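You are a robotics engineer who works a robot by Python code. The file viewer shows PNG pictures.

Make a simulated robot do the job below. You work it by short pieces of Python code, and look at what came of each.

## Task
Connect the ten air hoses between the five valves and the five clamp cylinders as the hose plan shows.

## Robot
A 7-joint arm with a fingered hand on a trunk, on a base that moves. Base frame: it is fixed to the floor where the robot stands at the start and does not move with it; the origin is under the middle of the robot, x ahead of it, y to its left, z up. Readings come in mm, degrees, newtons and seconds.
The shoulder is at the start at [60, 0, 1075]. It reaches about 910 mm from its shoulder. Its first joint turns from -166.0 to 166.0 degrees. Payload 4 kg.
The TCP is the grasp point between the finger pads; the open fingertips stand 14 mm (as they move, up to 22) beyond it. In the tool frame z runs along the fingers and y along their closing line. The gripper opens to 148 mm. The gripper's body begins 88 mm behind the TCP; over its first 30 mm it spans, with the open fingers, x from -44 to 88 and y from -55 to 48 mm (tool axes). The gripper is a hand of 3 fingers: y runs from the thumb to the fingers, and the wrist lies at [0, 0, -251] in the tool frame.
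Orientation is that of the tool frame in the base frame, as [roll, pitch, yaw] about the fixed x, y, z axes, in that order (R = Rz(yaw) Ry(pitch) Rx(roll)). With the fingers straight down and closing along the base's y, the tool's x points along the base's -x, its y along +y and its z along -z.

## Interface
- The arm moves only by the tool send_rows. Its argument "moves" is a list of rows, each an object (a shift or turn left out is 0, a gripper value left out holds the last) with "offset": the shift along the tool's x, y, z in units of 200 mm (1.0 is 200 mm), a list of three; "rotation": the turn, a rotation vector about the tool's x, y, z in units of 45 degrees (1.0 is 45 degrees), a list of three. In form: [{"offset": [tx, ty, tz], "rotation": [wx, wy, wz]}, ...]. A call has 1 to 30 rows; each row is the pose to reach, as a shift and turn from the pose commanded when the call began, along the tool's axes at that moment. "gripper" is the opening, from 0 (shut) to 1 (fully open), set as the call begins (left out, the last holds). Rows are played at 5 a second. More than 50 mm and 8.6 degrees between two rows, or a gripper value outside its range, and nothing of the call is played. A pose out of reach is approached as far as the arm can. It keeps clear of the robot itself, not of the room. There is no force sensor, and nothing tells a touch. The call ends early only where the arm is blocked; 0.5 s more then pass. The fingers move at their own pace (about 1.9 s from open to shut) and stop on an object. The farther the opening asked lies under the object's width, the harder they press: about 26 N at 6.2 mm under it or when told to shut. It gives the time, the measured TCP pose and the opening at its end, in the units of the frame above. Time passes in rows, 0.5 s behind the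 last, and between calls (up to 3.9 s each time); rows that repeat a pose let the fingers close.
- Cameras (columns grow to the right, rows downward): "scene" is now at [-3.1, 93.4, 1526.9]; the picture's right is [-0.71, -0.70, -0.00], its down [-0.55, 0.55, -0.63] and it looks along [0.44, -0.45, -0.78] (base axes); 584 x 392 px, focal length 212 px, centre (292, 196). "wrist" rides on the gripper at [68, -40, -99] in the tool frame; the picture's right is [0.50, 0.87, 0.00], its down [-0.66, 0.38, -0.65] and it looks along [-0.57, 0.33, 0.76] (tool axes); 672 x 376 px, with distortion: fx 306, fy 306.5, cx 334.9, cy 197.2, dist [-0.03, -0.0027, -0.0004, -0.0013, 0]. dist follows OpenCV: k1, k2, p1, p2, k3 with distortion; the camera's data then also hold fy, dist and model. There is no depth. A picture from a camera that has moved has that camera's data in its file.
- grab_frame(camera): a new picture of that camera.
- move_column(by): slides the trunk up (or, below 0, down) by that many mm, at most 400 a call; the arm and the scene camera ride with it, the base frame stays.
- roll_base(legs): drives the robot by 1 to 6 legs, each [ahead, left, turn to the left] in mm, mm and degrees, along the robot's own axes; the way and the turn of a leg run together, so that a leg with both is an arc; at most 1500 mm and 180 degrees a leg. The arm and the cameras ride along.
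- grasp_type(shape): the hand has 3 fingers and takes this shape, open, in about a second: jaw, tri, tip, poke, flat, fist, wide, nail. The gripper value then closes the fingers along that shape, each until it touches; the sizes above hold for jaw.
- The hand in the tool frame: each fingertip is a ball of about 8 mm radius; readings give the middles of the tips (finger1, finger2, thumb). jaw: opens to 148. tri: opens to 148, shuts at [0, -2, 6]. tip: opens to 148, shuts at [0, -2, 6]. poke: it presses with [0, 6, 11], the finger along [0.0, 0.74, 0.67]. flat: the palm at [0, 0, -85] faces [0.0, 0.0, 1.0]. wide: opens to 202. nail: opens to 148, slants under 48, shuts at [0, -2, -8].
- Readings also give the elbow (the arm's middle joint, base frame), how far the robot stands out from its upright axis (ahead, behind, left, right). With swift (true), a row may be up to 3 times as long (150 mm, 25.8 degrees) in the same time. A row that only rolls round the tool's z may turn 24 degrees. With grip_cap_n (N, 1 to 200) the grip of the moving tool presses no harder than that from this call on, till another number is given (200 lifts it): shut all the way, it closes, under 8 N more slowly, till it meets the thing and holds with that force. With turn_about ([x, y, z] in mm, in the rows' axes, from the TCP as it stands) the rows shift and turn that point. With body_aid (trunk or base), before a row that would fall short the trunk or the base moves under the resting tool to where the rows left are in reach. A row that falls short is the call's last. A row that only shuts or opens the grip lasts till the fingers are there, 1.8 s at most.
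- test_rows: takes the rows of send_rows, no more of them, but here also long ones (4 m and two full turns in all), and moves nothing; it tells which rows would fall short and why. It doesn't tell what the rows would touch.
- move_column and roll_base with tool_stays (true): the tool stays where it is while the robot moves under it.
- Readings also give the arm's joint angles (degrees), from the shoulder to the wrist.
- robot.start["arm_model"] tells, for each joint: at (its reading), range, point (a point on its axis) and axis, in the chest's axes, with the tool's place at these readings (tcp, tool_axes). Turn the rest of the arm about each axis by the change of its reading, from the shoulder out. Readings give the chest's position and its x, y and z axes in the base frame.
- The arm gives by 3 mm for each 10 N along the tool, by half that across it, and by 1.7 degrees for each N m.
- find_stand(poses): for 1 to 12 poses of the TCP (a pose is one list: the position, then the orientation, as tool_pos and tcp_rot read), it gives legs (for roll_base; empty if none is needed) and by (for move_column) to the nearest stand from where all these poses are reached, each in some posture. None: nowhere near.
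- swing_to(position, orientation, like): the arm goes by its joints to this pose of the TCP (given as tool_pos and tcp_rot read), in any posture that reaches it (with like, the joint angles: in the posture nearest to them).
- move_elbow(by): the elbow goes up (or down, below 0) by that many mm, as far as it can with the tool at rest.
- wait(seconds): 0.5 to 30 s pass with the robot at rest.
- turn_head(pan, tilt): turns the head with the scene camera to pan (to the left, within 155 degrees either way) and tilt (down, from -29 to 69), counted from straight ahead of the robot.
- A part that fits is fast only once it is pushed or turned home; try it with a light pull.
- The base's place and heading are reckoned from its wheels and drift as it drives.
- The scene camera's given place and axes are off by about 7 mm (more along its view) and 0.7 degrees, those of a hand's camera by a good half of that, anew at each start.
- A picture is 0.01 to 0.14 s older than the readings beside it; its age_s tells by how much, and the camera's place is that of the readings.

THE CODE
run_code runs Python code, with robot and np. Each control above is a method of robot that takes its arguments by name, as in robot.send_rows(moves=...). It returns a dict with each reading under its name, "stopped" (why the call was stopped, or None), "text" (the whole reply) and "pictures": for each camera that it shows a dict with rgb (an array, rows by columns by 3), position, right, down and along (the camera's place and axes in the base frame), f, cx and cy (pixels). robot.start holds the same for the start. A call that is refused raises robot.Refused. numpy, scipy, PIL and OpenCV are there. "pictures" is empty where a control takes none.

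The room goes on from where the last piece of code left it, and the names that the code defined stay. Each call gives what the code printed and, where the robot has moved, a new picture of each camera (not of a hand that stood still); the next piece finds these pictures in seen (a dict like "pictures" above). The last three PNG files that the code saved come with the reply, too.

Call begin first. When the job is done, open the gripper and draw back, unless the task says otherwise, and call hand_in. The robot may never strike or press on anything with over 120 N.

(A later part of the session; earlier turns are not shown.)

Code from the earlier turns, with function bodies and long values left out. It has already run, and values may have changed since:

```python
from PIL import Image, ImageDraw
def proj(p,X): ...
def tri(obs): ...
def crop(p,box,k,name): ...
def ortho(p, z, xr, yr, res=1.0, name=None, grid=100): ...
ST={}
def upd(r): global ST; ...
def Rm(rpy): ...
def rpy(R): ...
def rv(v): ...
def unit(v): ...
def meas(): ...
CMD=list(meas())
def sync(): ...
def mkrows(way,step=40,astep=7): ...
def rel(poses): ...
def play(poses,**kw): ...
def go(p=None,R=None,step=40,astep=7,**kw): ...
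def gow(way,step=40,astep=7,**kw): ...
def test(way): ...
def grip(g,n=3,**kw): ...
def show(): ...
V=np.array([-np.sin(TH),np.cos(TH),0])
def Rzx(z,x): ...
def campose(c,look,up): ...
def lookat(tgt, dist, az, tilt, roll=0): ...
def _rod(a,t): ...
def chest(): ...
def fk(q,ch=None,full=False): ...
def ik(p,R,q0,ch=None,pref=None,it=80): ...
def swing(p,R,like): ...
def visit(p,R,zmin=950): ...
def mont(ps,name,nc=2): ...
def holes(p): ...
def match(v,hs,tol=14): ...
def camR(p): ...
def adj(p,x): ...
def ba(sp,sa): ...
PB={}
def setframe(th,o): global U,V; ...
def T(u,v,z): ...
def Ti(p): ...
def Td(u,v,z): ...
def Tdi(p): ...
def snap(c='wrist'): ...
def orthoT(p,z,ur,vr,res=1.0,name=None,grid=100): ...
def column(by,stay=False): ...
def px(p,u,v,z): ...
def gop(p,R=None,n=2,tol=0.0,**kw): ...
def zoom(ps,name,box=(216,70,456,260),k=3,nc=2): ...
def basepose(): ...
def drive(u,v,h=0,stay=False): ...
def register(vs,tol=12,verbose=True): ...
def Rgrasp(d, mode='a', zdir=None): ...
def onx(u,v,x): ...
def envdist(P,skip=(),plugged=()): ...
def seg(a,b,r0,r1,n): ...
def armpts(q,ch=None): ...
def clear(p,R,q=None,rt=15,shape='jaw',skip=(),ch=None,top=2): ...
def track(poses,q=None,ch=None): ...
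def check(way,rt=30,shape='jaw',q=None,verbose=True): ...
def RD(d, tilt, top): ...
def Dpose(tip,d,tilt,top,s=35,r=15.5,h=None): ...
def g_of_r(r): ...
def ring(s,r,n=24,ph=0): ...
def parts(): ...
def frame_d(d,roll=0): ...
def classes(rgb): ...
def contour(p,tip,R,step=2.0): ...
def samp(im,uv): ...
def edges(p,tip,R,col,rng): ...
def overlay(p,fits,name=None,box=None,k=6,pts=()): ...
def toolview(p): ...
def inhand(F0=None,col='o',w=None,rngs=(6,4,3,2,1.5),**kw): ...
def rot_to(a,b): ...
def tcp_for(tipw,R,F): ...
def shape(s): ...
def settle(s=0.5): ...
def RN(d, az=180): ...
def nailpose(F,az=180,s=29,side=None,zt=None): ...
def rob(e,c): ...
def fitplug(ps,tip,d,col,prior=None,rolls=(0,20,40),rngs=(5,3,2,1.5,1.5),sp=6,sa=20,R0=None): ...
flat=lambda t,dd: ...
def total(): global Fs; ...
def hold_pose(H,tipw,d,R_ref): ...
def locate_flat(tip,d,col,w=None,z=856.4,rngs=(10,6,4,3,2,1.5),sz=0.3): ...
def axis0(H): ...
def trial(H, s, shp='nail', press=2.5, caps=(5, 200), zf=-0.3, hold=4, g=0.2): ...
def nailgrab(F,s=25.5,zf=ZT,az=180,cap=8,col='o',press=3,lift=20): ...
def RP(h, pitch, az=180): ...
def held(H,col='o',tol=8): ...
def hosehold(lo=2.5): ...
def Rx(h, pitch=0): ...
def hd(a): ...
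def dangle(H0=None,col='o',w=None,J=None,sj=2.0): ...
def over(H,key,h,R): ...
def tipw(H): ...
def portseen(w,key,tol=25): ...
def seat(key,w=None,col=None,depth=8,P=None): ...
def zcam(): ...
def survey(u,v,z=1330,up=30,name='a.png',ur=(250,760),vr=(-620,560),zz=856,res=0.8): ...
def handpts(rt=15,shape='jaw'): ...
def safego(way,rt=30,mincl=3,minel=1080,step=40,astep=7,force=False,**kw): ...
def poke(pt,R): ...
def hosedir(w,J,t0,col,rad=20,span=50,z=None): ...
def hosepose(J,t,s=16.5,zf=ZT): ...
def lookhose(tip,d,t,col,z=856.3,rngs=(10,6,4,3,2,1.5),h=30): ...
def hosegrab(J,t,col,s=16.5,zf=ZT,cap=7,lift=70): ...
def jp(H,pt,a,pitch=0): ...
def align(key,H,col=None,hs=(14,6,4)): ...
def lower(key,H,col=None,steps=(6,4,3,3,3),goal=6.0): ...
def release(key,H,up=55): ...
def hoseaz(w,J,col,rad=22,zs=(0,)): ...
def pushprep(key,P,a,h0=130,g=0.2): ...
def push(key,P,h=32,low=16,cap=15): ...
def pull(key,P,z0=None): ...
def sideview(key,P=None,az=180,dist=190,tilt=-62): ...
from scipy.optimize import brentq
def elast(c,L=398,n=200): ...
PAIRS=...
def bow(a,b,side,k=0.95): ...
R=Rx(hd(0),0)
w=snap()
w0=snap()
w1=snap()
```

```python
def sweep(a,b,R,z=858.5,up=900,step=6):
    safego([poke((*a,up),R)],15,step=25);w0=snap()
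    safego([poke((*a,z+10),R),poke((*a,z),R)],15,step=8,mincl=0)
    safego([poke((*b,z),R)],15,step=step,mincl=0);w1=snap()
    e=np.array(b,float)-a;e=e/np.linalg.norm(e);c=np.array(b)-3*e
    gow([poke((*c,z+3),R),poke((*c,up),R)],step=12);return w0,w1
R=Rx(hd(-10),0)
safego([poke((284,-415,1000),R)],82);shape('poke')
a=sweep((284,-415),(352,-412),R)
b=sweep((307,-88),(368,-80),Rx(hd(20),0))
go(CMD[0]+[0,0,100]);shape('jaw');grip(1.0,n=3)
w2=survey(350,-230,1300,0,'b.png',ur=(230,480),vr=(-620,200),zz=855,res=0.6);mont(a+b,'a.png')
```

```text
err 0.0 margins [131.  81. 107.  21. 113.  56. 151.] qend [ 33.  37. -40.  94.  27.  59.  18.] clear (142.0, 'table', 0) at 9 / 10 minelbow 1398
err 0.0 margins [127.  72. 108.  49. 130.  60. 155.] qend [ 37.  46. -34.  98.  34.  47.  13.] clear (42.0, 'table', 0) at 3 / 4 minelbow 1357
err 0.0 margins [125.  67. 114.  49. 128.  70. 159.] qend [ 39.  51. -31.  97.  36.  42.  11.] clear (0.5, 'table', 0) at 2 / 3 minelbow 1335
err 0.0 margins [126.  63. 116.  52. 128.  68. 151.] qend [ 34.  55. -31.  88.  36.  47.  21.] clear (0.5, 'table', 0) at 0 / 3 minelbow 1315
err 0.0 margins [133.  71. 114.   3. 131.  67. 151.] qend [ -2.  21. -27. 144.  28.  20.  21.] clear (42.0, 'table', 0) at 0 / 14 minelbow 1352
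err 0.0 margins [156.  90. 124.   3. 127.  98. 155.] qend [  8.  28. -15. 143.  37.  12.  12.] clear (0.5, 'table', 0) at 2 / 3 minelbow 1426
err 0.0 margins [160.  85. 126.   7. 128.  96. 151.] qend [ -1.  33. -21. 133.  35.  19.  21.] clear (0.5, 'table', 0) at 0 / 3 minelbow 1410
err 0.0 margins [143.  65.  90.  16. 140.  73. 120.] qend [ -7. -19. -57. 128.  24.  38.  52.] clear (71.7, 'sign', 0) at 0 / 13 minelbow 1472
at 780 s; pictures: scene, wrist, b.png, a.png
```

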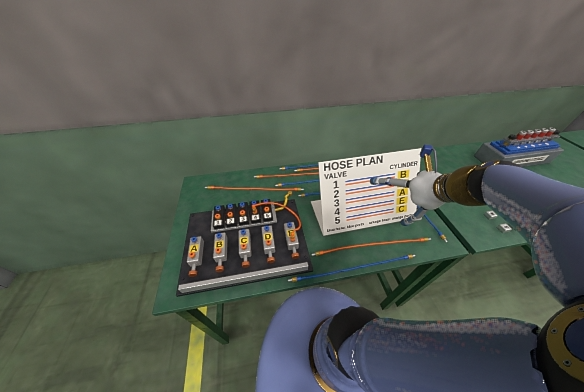

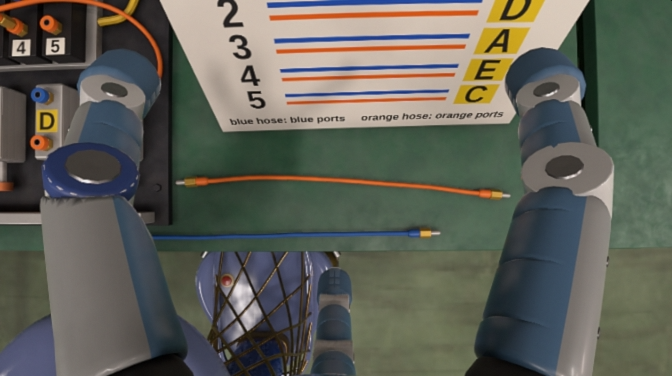

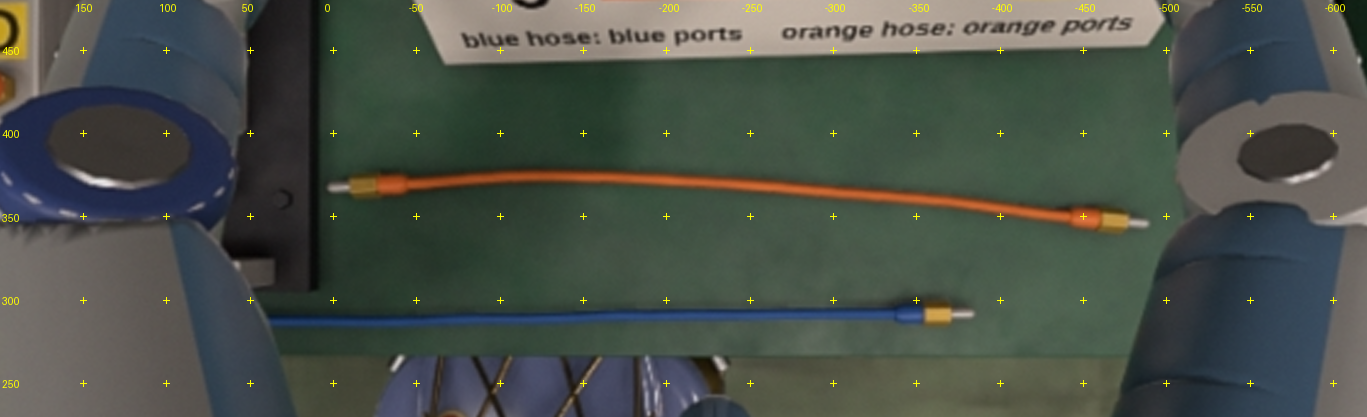

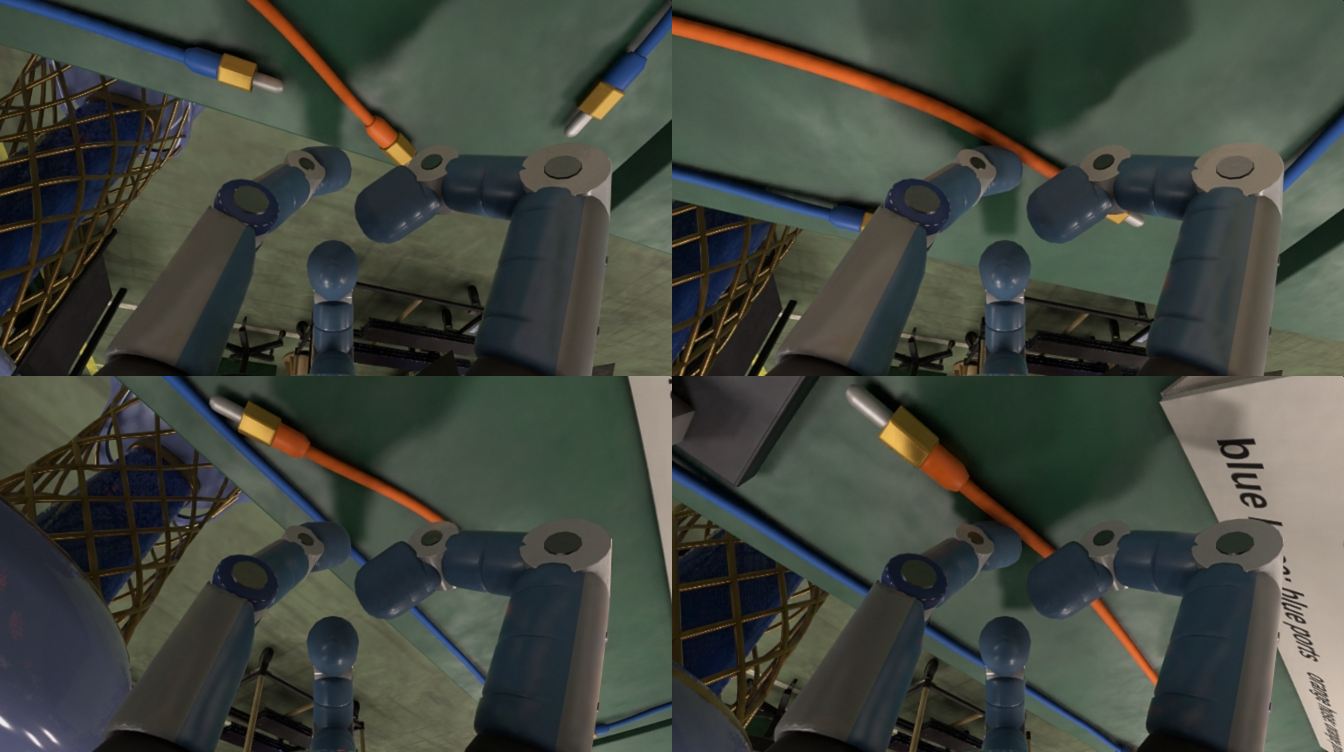

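```python
F=dict(tip=T(292,-384,856.4),d=-V)
c,R=nailpose(F,0,25.5)
safego([(c+[0,0,120],R)],82);shape('nail');grip(0.2,n=2)
safego([(c+[0,0,30],R)],24,step=25);settle()
F=locate_flat(F['tip'],F['d'],'b')
cl=classes(F['w']['rgb']);im=F['w']['rgb'].copy();im[cl['b']]=(255,0,255);im[cl['brass']]=(0,255,0)
mont([F['w']['rgb'],im],'a.png');Image.fromarray(F['img']).save('b.png')
```

```text
err 0.0 margins [149.  68.  85.  19. 119.  59.  86.] qend [ 15.  43. -58. 107.  45.  56.  86.] clear (105.5, 'table', 24) at 14 / 15 minelbow 1380
err 0.0 margins [143.  66.  91.  38. 109.  61.  88.] qend [ 21.  52. -49. 109.  55.  47.  80.] clear (30.0, 'table', 0) at 3 / 4 minelbow 1336
plug [ 293.3 -382.7  856.2] [   1.8 -100.     0.6] score 84.1 100
at 788 s; pictures: scene, wrist, a.png, b.png
```

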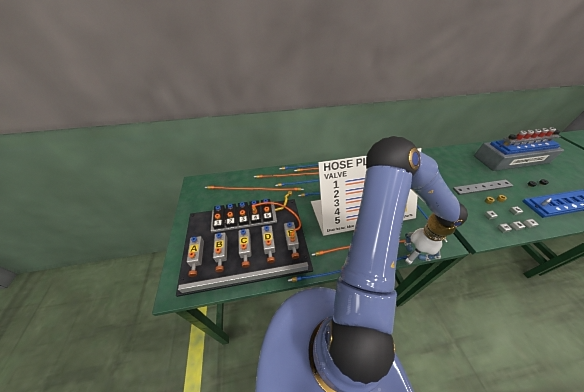

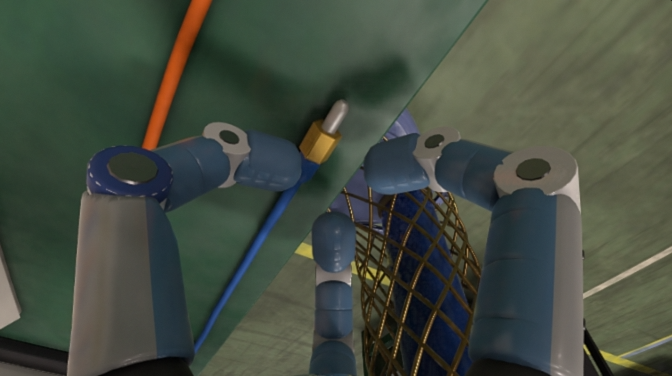

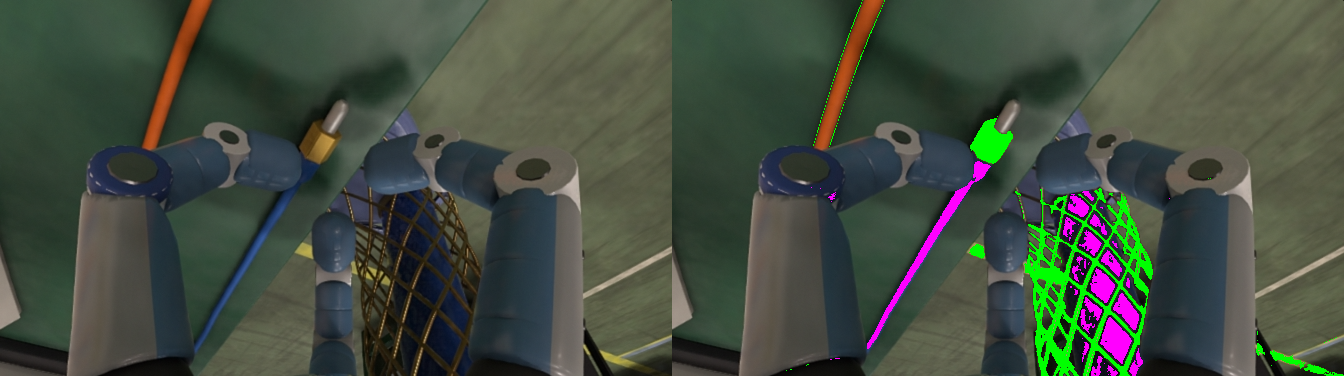

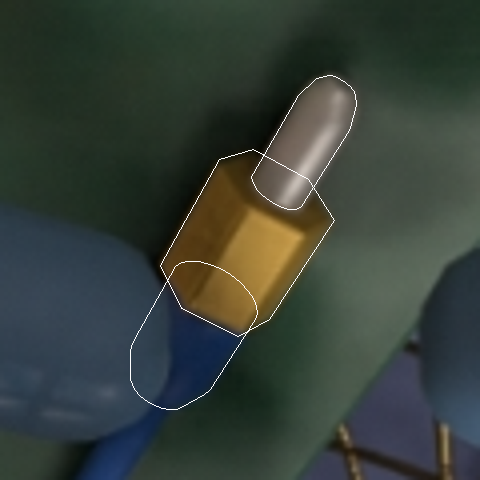

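```python
H=nailgrab(F,az=0,col='b',lift=6)
p0=CMD[0].copy()
go(p0+Td([14,-85,0]),step=10);H=held(H,'b')
go(CMD[0]-[0,0,6],step=4);grip(0.2,n=4);go(CMD[0]+[0,0,90],step=15);settle();w=snap()
orthoT(w,855,(230,480),(-560,0),0.5,'a.png',50)
```

```text
inhand tip [23.4 -1.  -8.2] d [99.2 12.3  2. ] score 78.6 102 tips [[13.1, 8.1, -10.3], [-11.9, 6.9, -10.1], [0.5, -17.2, -10.4]]
inhand tip [22.9 -2.8 -6.8] d [99.5  8.7 -5.6] score 58.4 76 tips [[12.2, 7.0, -9.0], [-11.4, 6.7, -9.6], [-0.6, -16.2, -9.0]]
== axis [ 0.  -3.9 -8.7] [ 0.  -4.8 -5.6] gap 16.4
Traceback (most recent call last):
  File "code104", line 3, in <module>
    go(p0+Td([14,-85,0]),step=10);H=held(H,'b')
          ~~^^^^^^^^^^^^
TypeError: Td() missing 2 required positional arguments: 'v' and 'z'
at 791 s; pictures: scene, wrist
```

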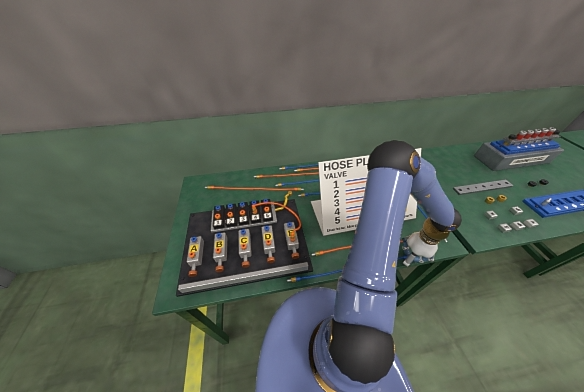

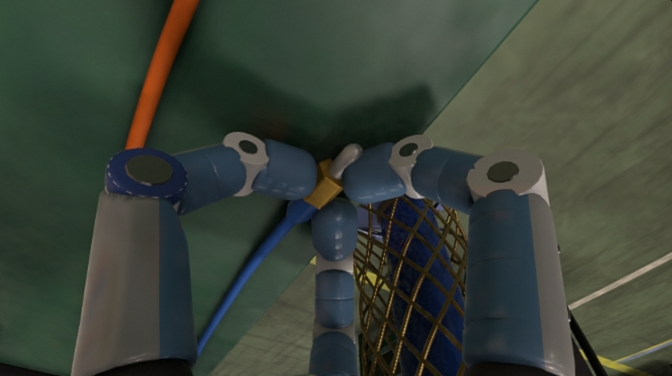

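```python
go(p0+Td(10,-85,0),step=10);H=held(H,'b')
go(CMD[0]-[0,0,6],step=4);grip(0.19,n=4);go(CMD[0]+[0,0,90],step=15);settle();w=snap()
F,J,t=lookhose(T(289,20,856.3),V,V,'b');Image.fromarray(F['img']).save('b.png')
```

```text
inhand tip [23.7 -3.3 -7.4] d [99.3 11.6 -3.4] score 54.2 64 tips [[10.4, 5.9, -8.9], [-11.5, 7.4, -8.7], [-0.6, -16.2, -9.0]]
err 28.1 margins [136.  65.  95.   1. 117.  56.  92.] qend [  8.  23.  -6. 146.  16.   9. -29.] clear (21.7, 'rail', 6) at 35 / 36 minelbow 1332
Traceback (most recent call last):
  File "code105", line 3, in <module>
    F,J,t=lookhose(T(289,20,856.3),V,V,'b');Image.fromarray(F['img']).save('b.png')
          ~~~~~~~~^^^^^^^^^^^^^^^^^^^^^^^^^
  File "code82", line 15, in lookhose
    safego([(c+[0,0,h],R)],20,step=25,gripper=0.16);settle()
    ~~~~~~^^^^^^^^^^^^^^^^^^^^^^^^^^^^^^^^^^^^^^^^^
  File "code80", line 12, in safego
    if not force and (e[0]>2 or e[2]<mincl or e[3]<minel): raise RuntimeError('unsafe path')
                                                           ^^^^^^^^^^^^^^^^^^^^^^^^^^^^^^^^^
RuntimeError: unsafe path
at 798 s; pictures: scene, wrist
```

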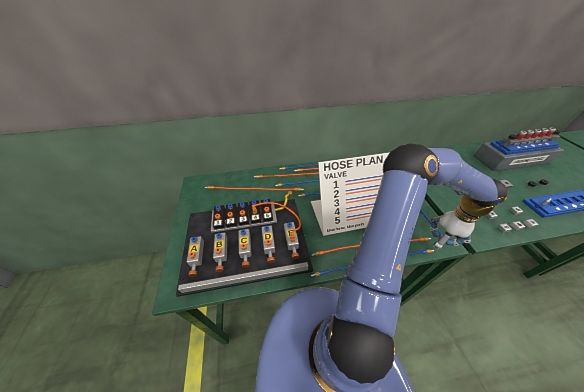

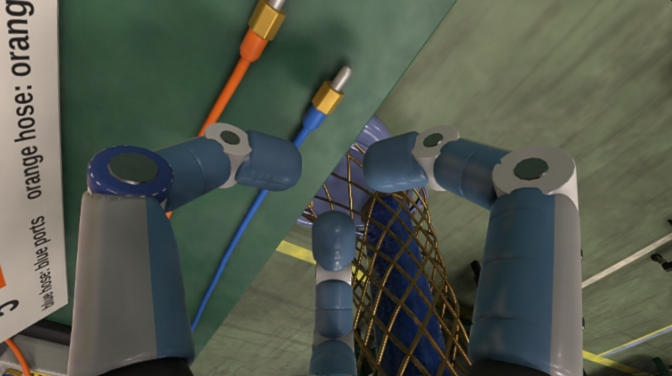

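```python
def rereg(tgt=(520,220,905),az=60):
    shape('jaw');grip(1.0,n=2)
    p,R=lookat(T(*tgt),340,az,-15);safego([(p,R)],82);settle();v=snap();register([v],25);register([v]);return v
safego([(T(380,-250,1100),Rx(hd(0)))],24)
safego([(T(420,0,1100),Rx(hd(60)))],24)
drive(-12,130,0)
v=rereg();show()
```

```text
err 0.0 margins [137.  65.  94.  44. 118.  50.  91.] qend [  0.  20. -48. 103.  16.  65.  37.] clear (98.9, 'table', 0) at 0 / 18 minelbow 1335
err 0.0 margins [139.  90. 100.  32. 150.  51. 136.] qend [-25.   6. -30. 114.   4.  60.  24.] clear (105.8, 'sign', 7) at 8 / 13 minelbow 1462
base (array([ -6. , 131.9]), np.float64(0.2798595500266572)) [498.0, 318.0, 325.0, 302.0]
err 0.0 margins [140.  92. 119.  35. 127.  54. 129.] qend [-24.  20. -23.  99.  37.  53.  43.] clear (122.6, '4o', 12) at 8 / 9 minelbow 1452
register n 17 delta [0.07, 0.14, 2.81, -0.18] rms 0.11
register n 17 delta [-0.0, -0.01, -0.0, -0.11] rms 0.08
pos [613.4, 72.9, 1107.2] rot [-166.6, -22.5, 8.0] q [-23.1, 19.9, -21.8, 99.7, 37.1, 52.3, 42.6] elb [242.3, 104.2, 1451.2] gap 147.7 chest [39.3, 129.5, 1147.3] t 809.3
at 809 s; pictures: scene, wrist
```

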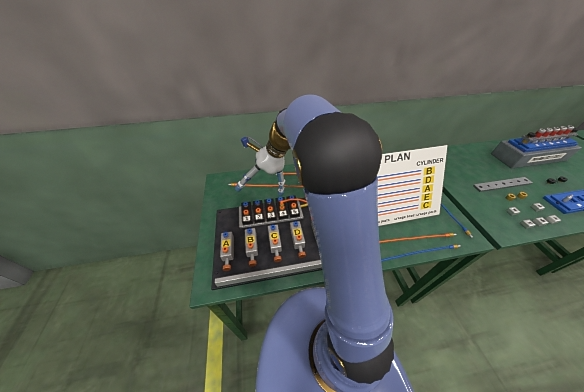

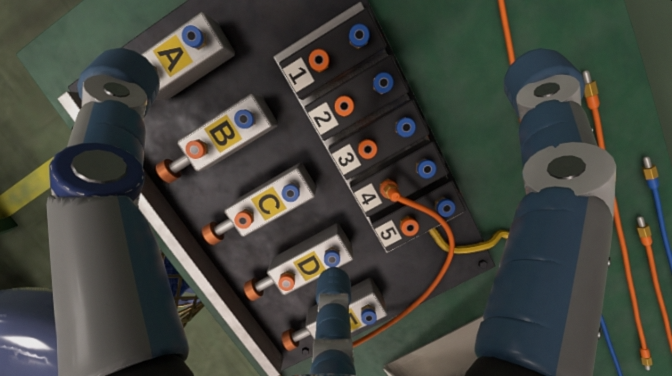

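```python
R=Rx(V)
safego([(T(300,-40,1020),R)],82);shape('nail');grip(0.16,n=2)
F,J,t=lookhose(T(290,20,856.3),V,V,'b');Image.fromarray(F['img']).save('b.png')
c,R=hosepose(J,t);check([(c,R)],20,'nail');print(clear(c,R,None,20,'nail',skip=('table',),top=3))
```

```text
err 0.0 margins [142.  88. 112.  13. 128.  60. 134.] qend [  0.   4. -35. 134.   3.  43. -38.] clear (78.5, 'Eo', 0) at 14 / 17 minelbow 1456
err 0.0 margins [145.  91. 114.   8. 134.  76. 108.] qend [ 19.  27. -18. 139.  30.  17. -64.] clear (21.9, 'rail', 6) at 5 / 6 minelbow 1431
plug [291.4  21.1 858.2] [-6.9 99.7  3. ] score 120.4 141
hose dir change 3.0 width 15
J [294.5 -24.8 856.9] t [-5.2 99.9  0. ]
err 0.0 margins [140.  85. 132.   8. 130. 101. 101.] qend [ 24.  33. -12. 138.  34.  11. -71.] clear (0.3, 'table', 0) at 1 / 2 minelbow 1411
[(4.8, 'board', 3), (6.1, 'rail', 7), (30.3, 'apron', 0)]
at 818 s; pictures: scene, wrist, b.png
```

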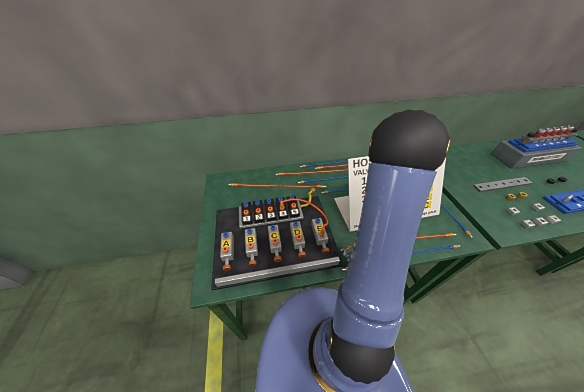

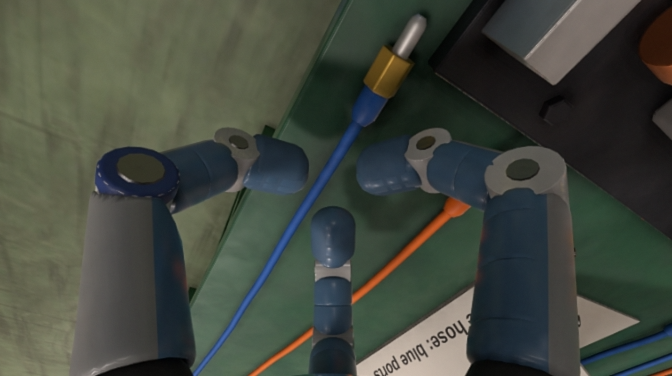

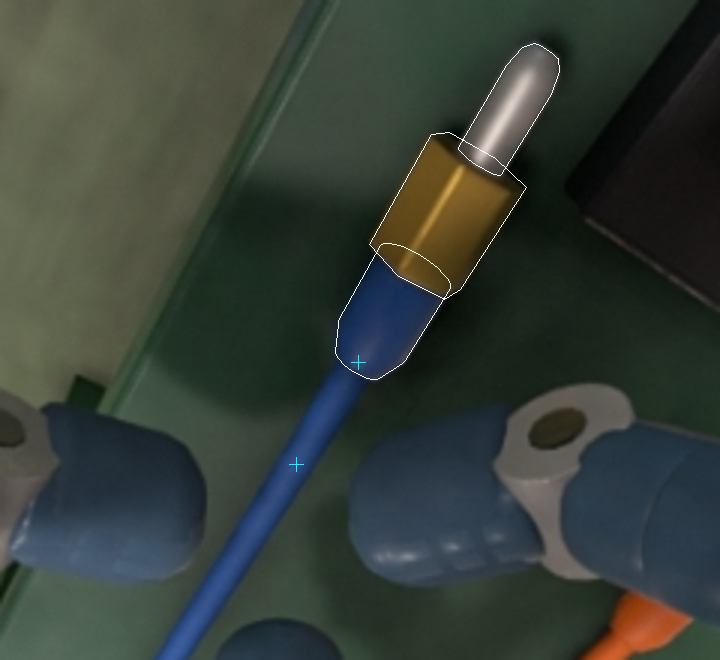

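```python
H=hosegrab(J,t,'b')
```

```text
closed 6.1 [[10.1, 6.5, -8.5], [-9.6, 6.6, -7.3], [0.4, -11.1, -8.0]]
gap 4.9 [[10.1, 6.5, -8.5], [-8.4, 6.4, -7.8], [0.4, -11.1, -8.0]]
dangle tip [58.3 -6.4 16.3] J [19.1 -4.7 -7.7] d [85.3 -3.7 52.1] world [ -8.1  85.  -52.1] off vertical 59 score 58.7 70 gap 4.9
at 825 s; pictures: scene, wrist, a.png
```

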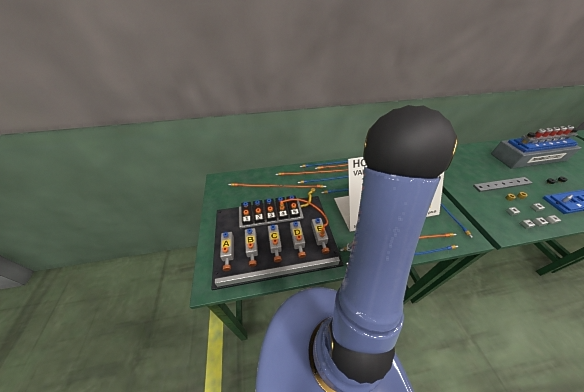

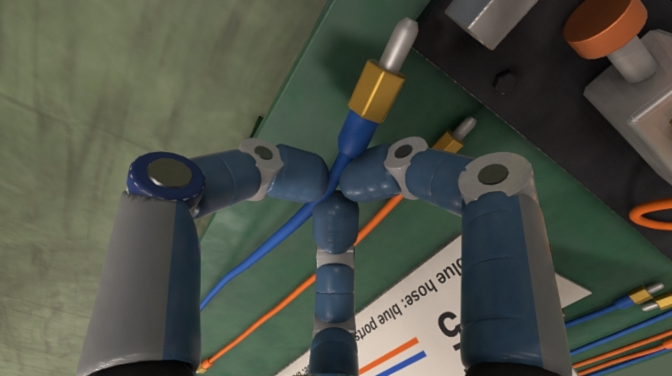

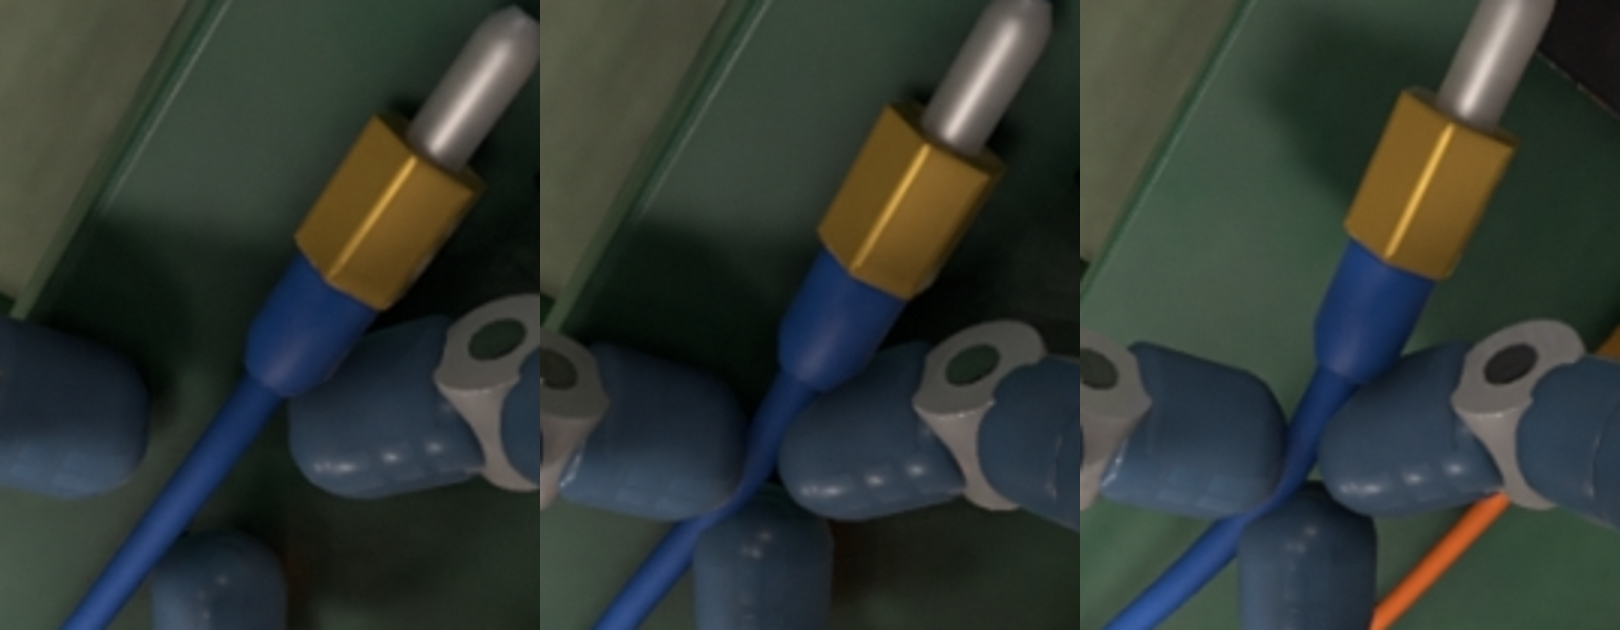

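```python
settle(3);H1=dangle(H,'b');s=snap('scene')
go(CMD[0]+[0,0,40],step=10);settle(1);H2=dangle(H1,'b');zoom([H['w'],H1['w'],H2['w']],'a.png',(260,0,460,240),3,3);crop(snap('scene'),(280,200,480,330),5,'b.png')
```

```text
dangle tip [ 64.6 -11.3  -4.1] J [19.1 -4.6 -5.7] d [ 98.9 -14.5   3.4] world [-19.8  98.   -3.4] off vertical 88 score 128.1 174 gap 4.9
dangle tip [ 65.  -11.8  -5.7] J [19.6 -4.7 -6.2] d [ 98.8 -15.4   1.1] world [-20.5  97.9  -1.1] off vertical 89 score 132.7 164 gap 4.9
at 830 s; pictures: scene, wrist, a.png, b.png
```

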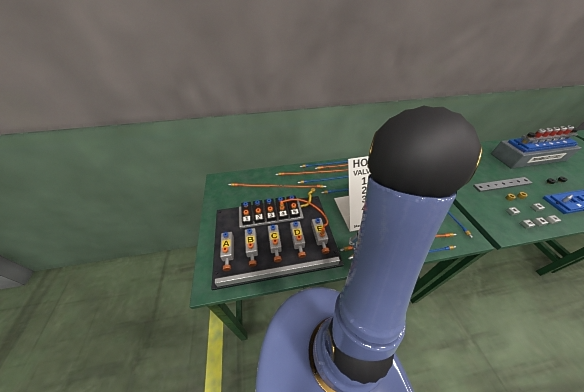

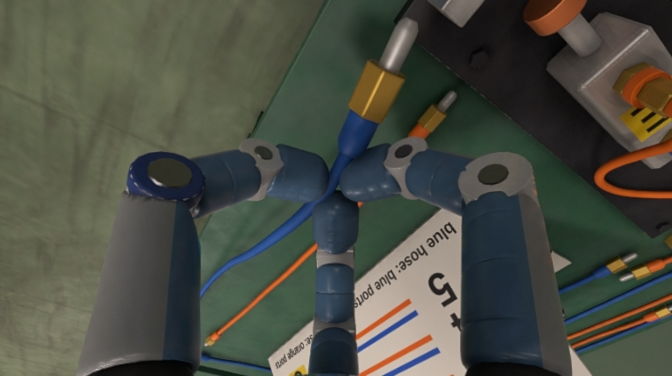

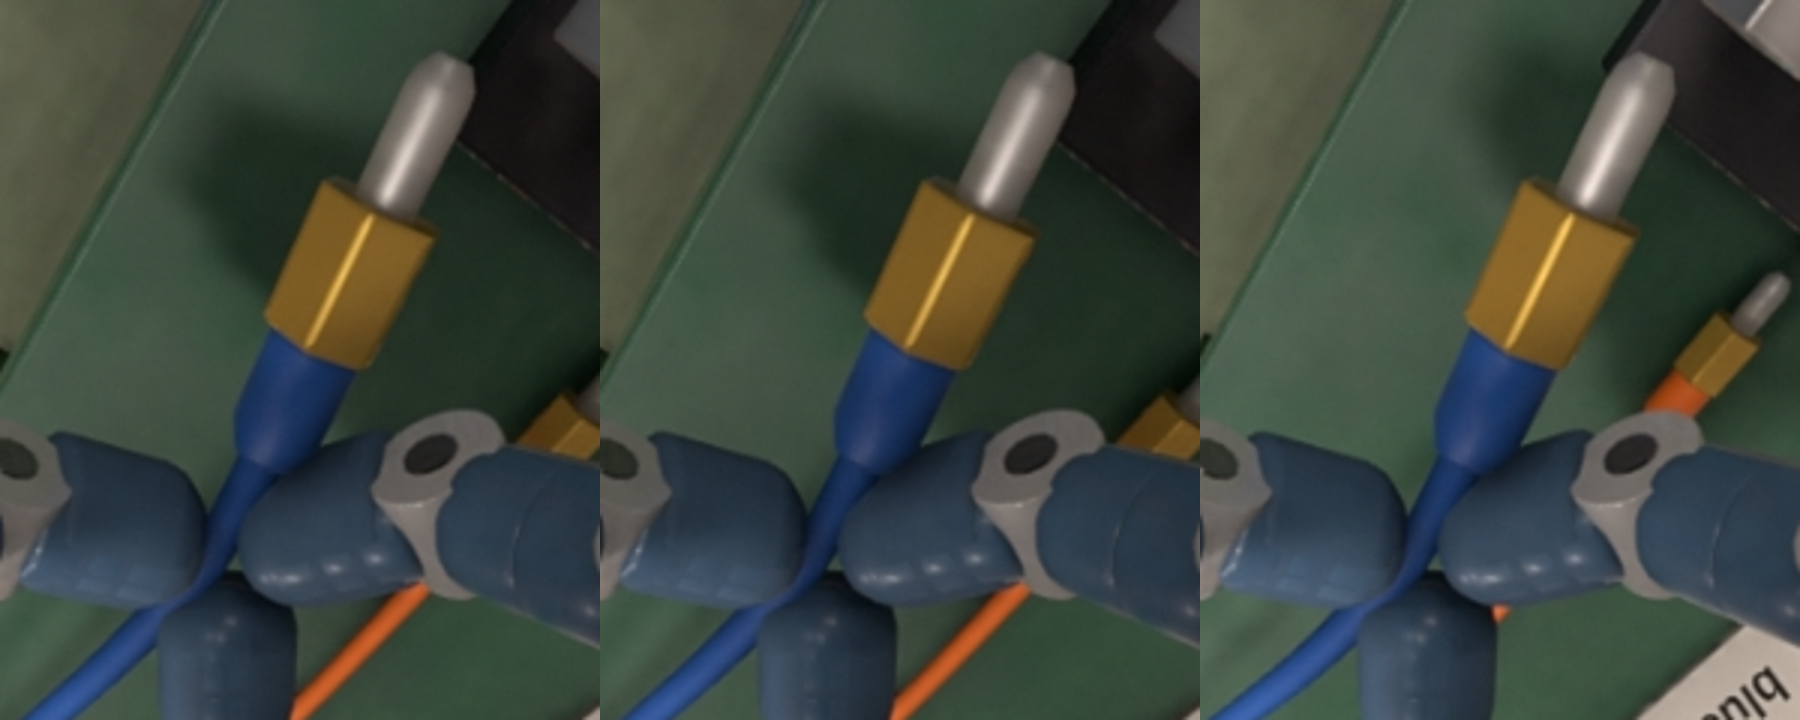

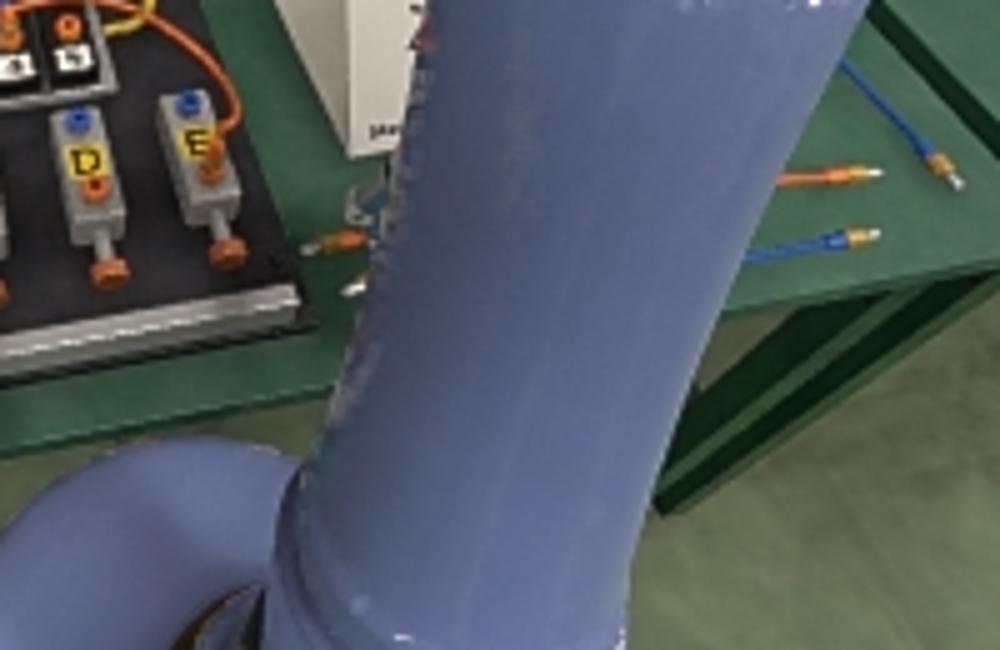

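```python
H=H2;ws=[]
safego([jp(H,(335,20,975),93,0)],12,step=12,astep=4);settle(1);H=dangle(H,'b',sj=4);ws.append(H['w'])
safego([jp(H,(335,40,985),93,30)],12,step=12,astep=4);settle(1);H=dangle(H,'b',sj=4);ws.append(H['w'])
hosehold(0.5);mont(ws,'a.png');crop(snap('scene'),(280,200,480,330),5,'b.png')
```

```text
err 0.0 margins [161.  98. 116.  10. 151.  81. 125.] qend [ -3.  14. -30. 134.  13.  34. -39.] clear (63.7, 'Eo', 3) at 2 / 3 minelbow 1467
dangle tip [ 64.6 -11.3  -4.7] J [19.1 -4.1 -4.5] d [ 98.8 -15.7  -0.5] world [-20.7  97.8   0.5] off vertical 90 score 117.1 159 gap 4.9
err 0.0 margins [112.  96.  95.   6. 130.  83. 142.] qend [-52.  16. -52. 141. -34.  32.  27.] clear (60.6, 'Eo', 5) at 4 / 6 minelbow 1467
dangle tip [ 64.7 -11.1  -4.7] J [19.1 -4.5 -5.2] d [ 98.9 -14.4   1. ] world [-19.2  84.4 -50. ] off vertical 60 score 125.0 152 gap 4.8
gap 4.8 [[10.1, 6.5, -8.5], [-8.4, 6.4, -7.8], [0.4, -11.1, -8.0]]
at 836 s; pictures: scene, wrist, a.png, b.png
```

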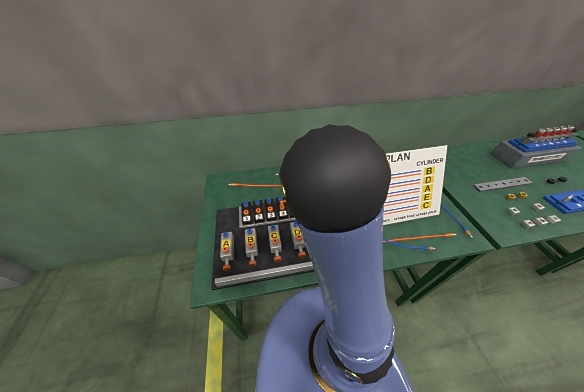

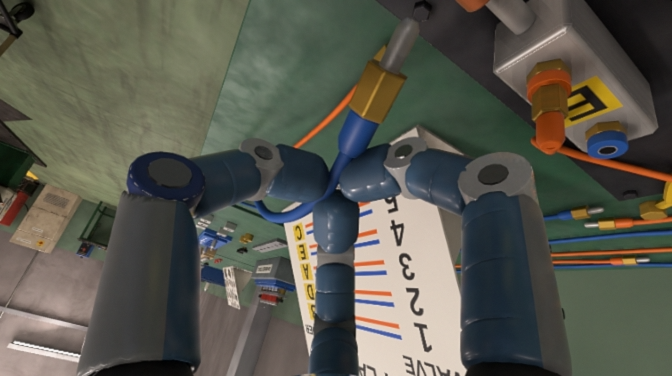

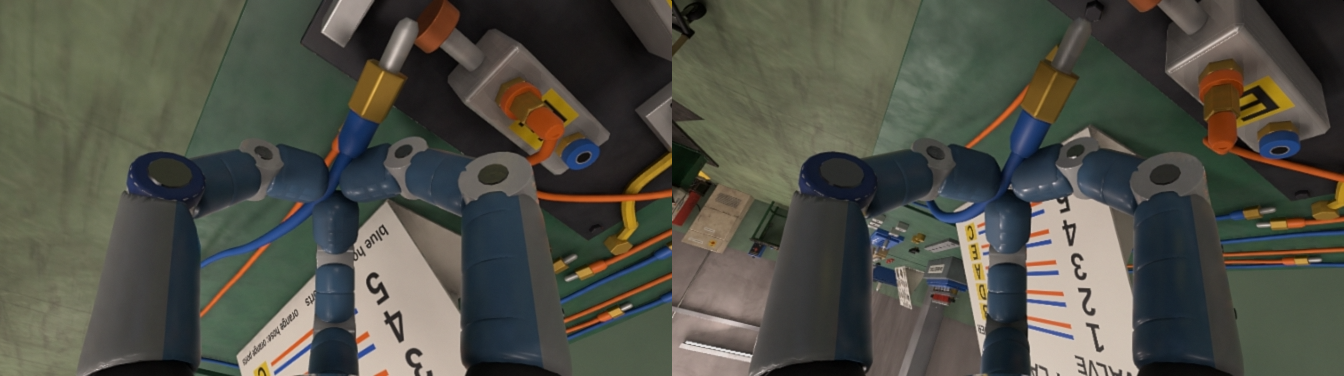

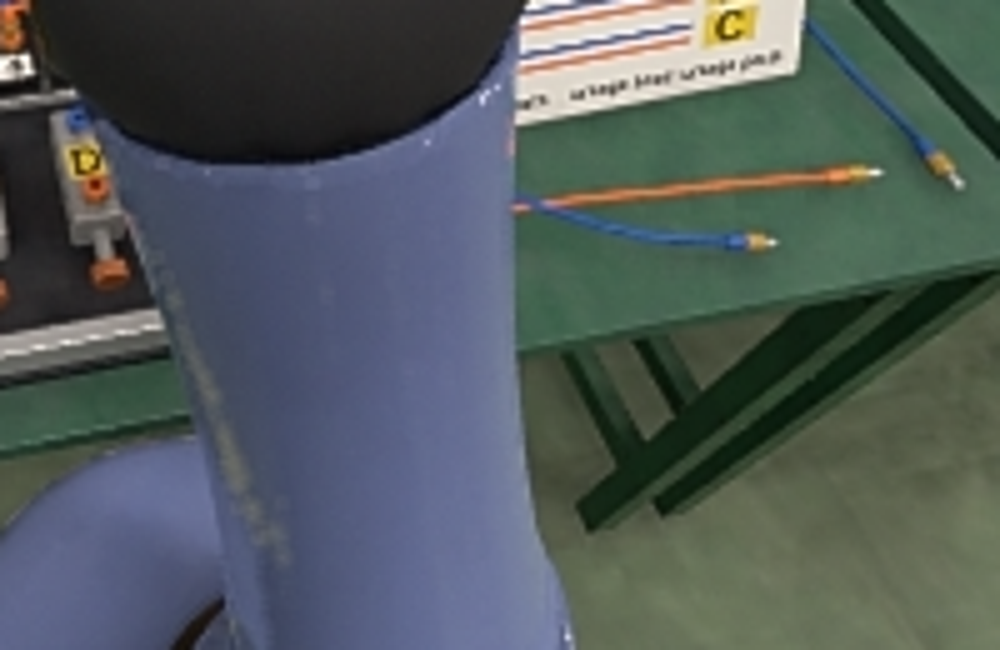

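```python
safego([jp(H,(325,30,965),93,0)],12,step=12,astep=4);settle(1);H=dangle(H,'b',sj=4);wa=H['w']
safego([jp(H,(321,45,935),86,0)],12,step=12,astep=4);settle(1);H=dangle(H,'b',sj=4);wb=H['w']
A=[np.array(orthoT(w_,893,(280,380),(-20,130),0.2,None,10)) for w_ in (wa,wb)]
mont(A,'a.png'); crop(snap('scene'),(280,200,480,330),5,'b.png')
```

```text
err 0.0 margins [119.  96.  98.   6. 134.  84. 133.] qend [ -5.  14. -30. 137.  14.  31. -39.] clear (60.8, 'Eo', 5) at 0 / 6 minelbow 1468
dangle tip [ 64.7 -11.2  -4. ] J [19.2 -4.6 -5.9] d [ 98.9 -14.3   4.2] world [-19.7  98.   -3.7] off vertical 88 score 118.0 159 gap 4.8
err 0.0 margins [159. 100. 118.   7. 144.  87. 134.] qend [ -4.  18. -28. 140.  20.  25. -37.] clear (36.6, 'rail', 0) at 1 / 2 minelbow 1458
dangle tip [ 64.6 -11.1  -3.8] J [19.1 -4.6 -5.8] d [ 98.9 -14.1   4.3] world [-7.  99.7 -4.1] off vertical 88 score 124.2 139 gap 4.8
at 841 s; pictures: scene, wrist, a.png, b.png
```

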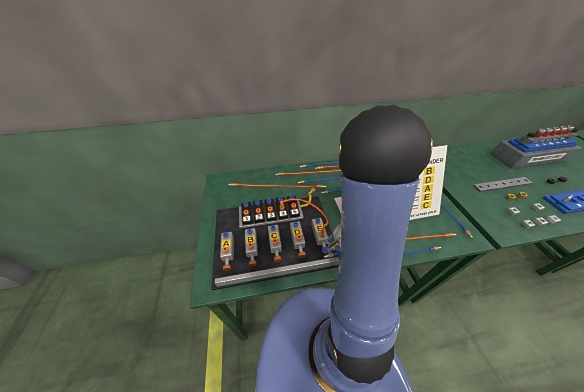

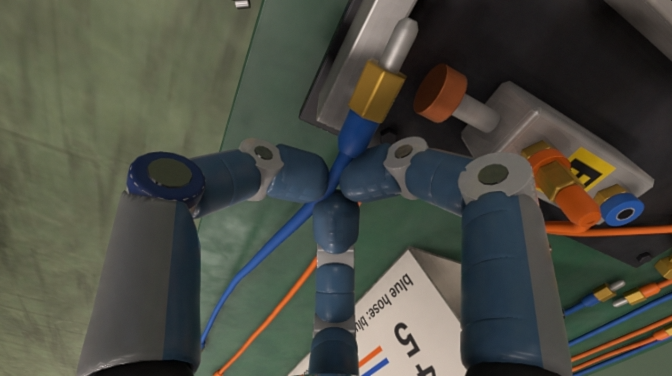

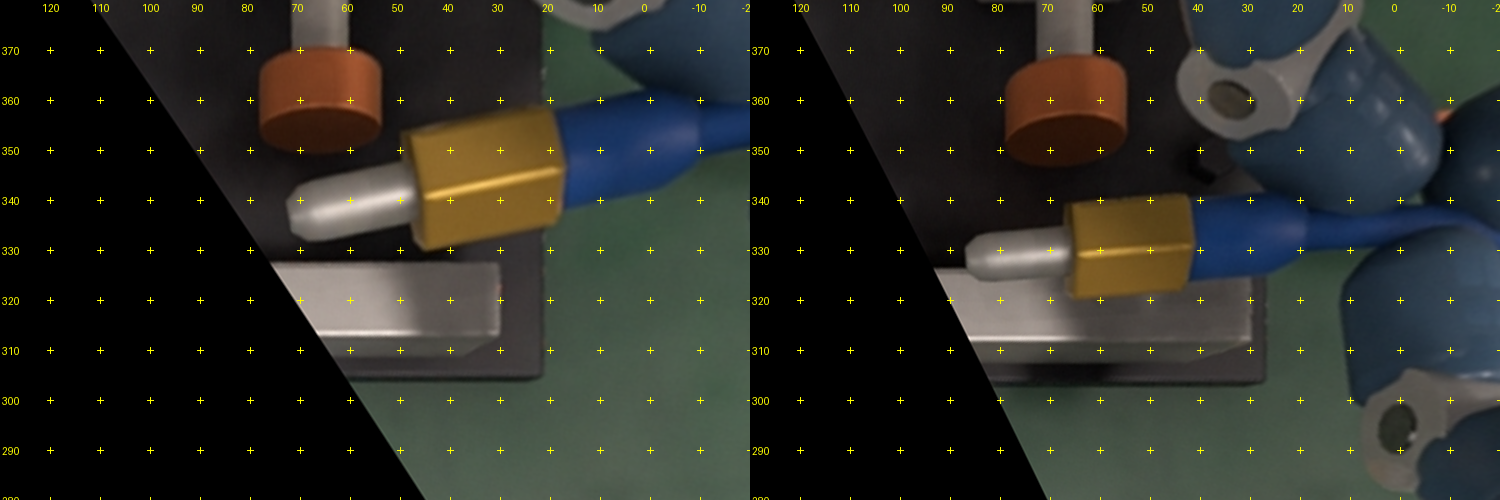

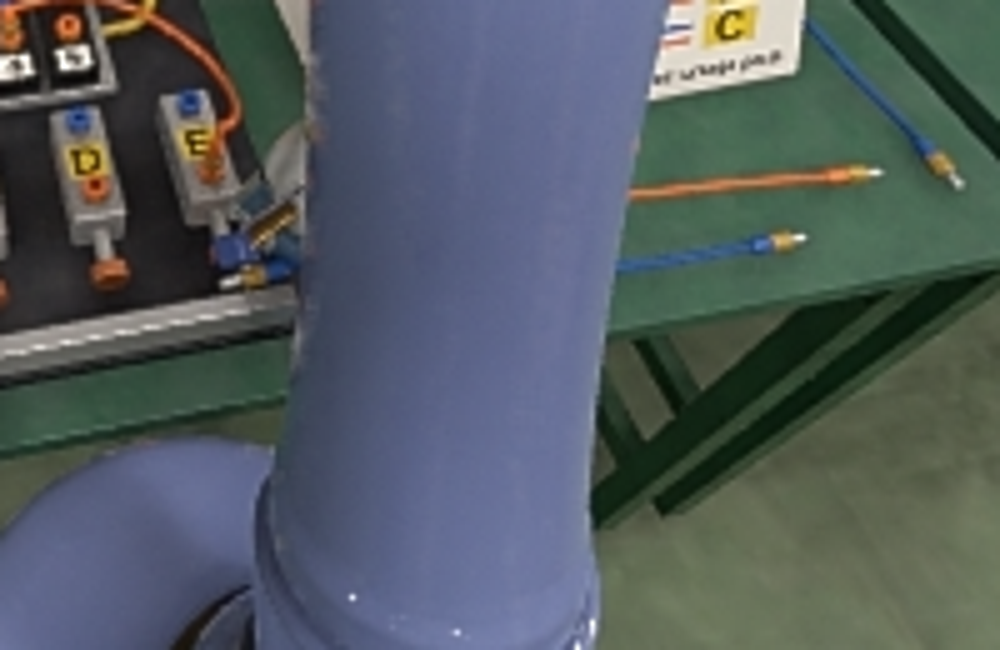

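```python
def triT(obs):
    return Ti(tri([(w_,*proj(w_,T(*X))[0]) for w_,X in obs])[0]),tri([(w_,*proj(w_,T(*X))[0]) for w_,X in obs])[1]
print(triT([(wa,(313.5,30.0,893)),(wb,(312.3,30.0,893))]),Ti(wa['position']),Ti(wb['position']))
print(triT([(wa,(313.5,30.0,893)),(wb,(312.3,30.0,893)),(w1,(320,38,925))]) if False else '')
safego([jp(H,(320,28,908),82,0)],12,step=6,astep=4,mincl=0);settle(1);H=dangle(H,'b',sj=4);wc=H['w']
orthoT(wc,893,(280,380),(-20,130),0.15,'a.png',10);t_,d_=tipw(H);print(Ti(t_),Ti(t_-46*d_))
```

```text
(array([312.9,  30. , 893. ]), [0.6, 0.6]) [ 288.2   77.7 1061.6] [ 290.2   96.  1030.4]

err 0.0 margins [161.  94. 121.   7. 137.  92. 130.] qend [  3.  24. -24. 140.  27.  21. -42.] clear (12.8, 'rail', 1) at 1 / 2 minelbow 1444
dangle tip [ 64.3 -10.8  -3. ] J [18.8 -4.5 -5.2] d [ 98.9 -13.7   4.8] world [-0.  99.9 -4.5] off vertical 87 score 108.0 133 gap 4.8
[319.6  72.8 904.9] [319.7  26.8 907. ]
at 844 s; pictures: scene, wrist, a.png
```

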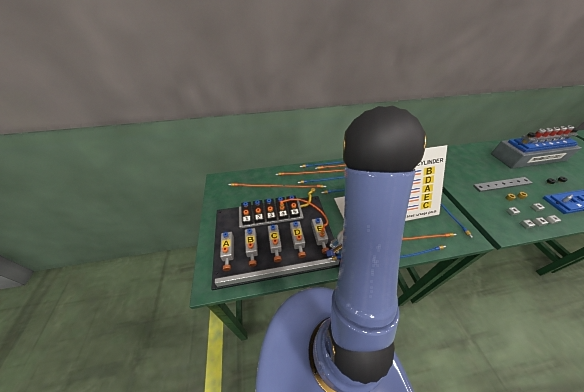

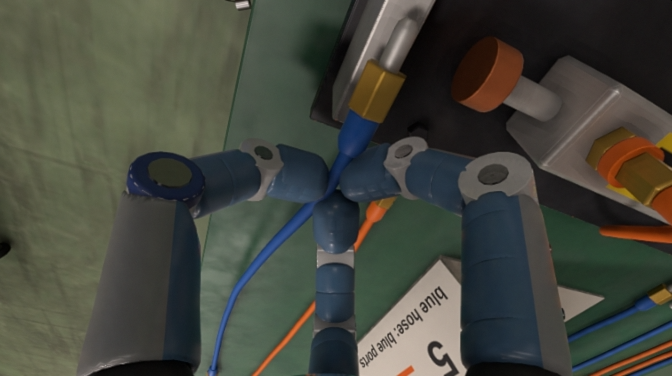

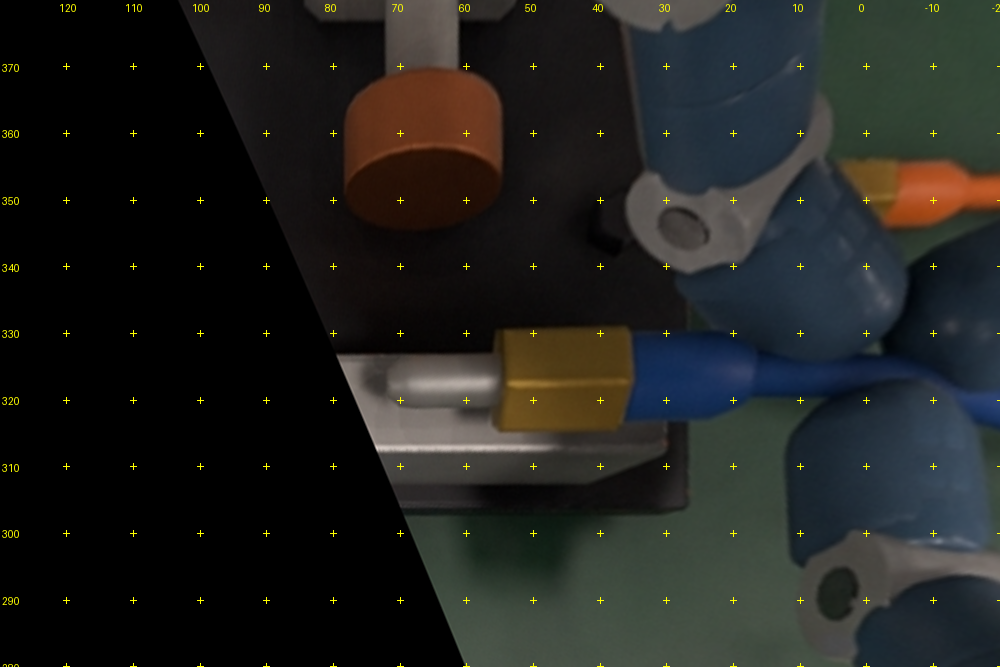

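```python
go(CMD[0]-[0,0,7],step=2);settle(0.5);H1=dangle(H,'b',sj=4)
grip(0.16,n=4);settle(1);w=snap()
F=locate_flat(T(320,73,899.7),V,'b',w=w,z=899.7,sz=1.5)
zoom([H1['w'],w],'a.png',(180,0,480,376),2.5,2)
```

```text
dangle tip [ 63.9 -11.1  -7. ] J [18.4 -4.4 -5.2] d [ 98.9 -14.5  -3.9] world [-0.8 99.9  4.1] off vertical 92 score 98.9 112 gap 4.8
plug [323.6  71.7 908.1] [ 9.  97.6 19.6] score 114.1 146
at 848 s; pictures: scene, wrist, a.png
```

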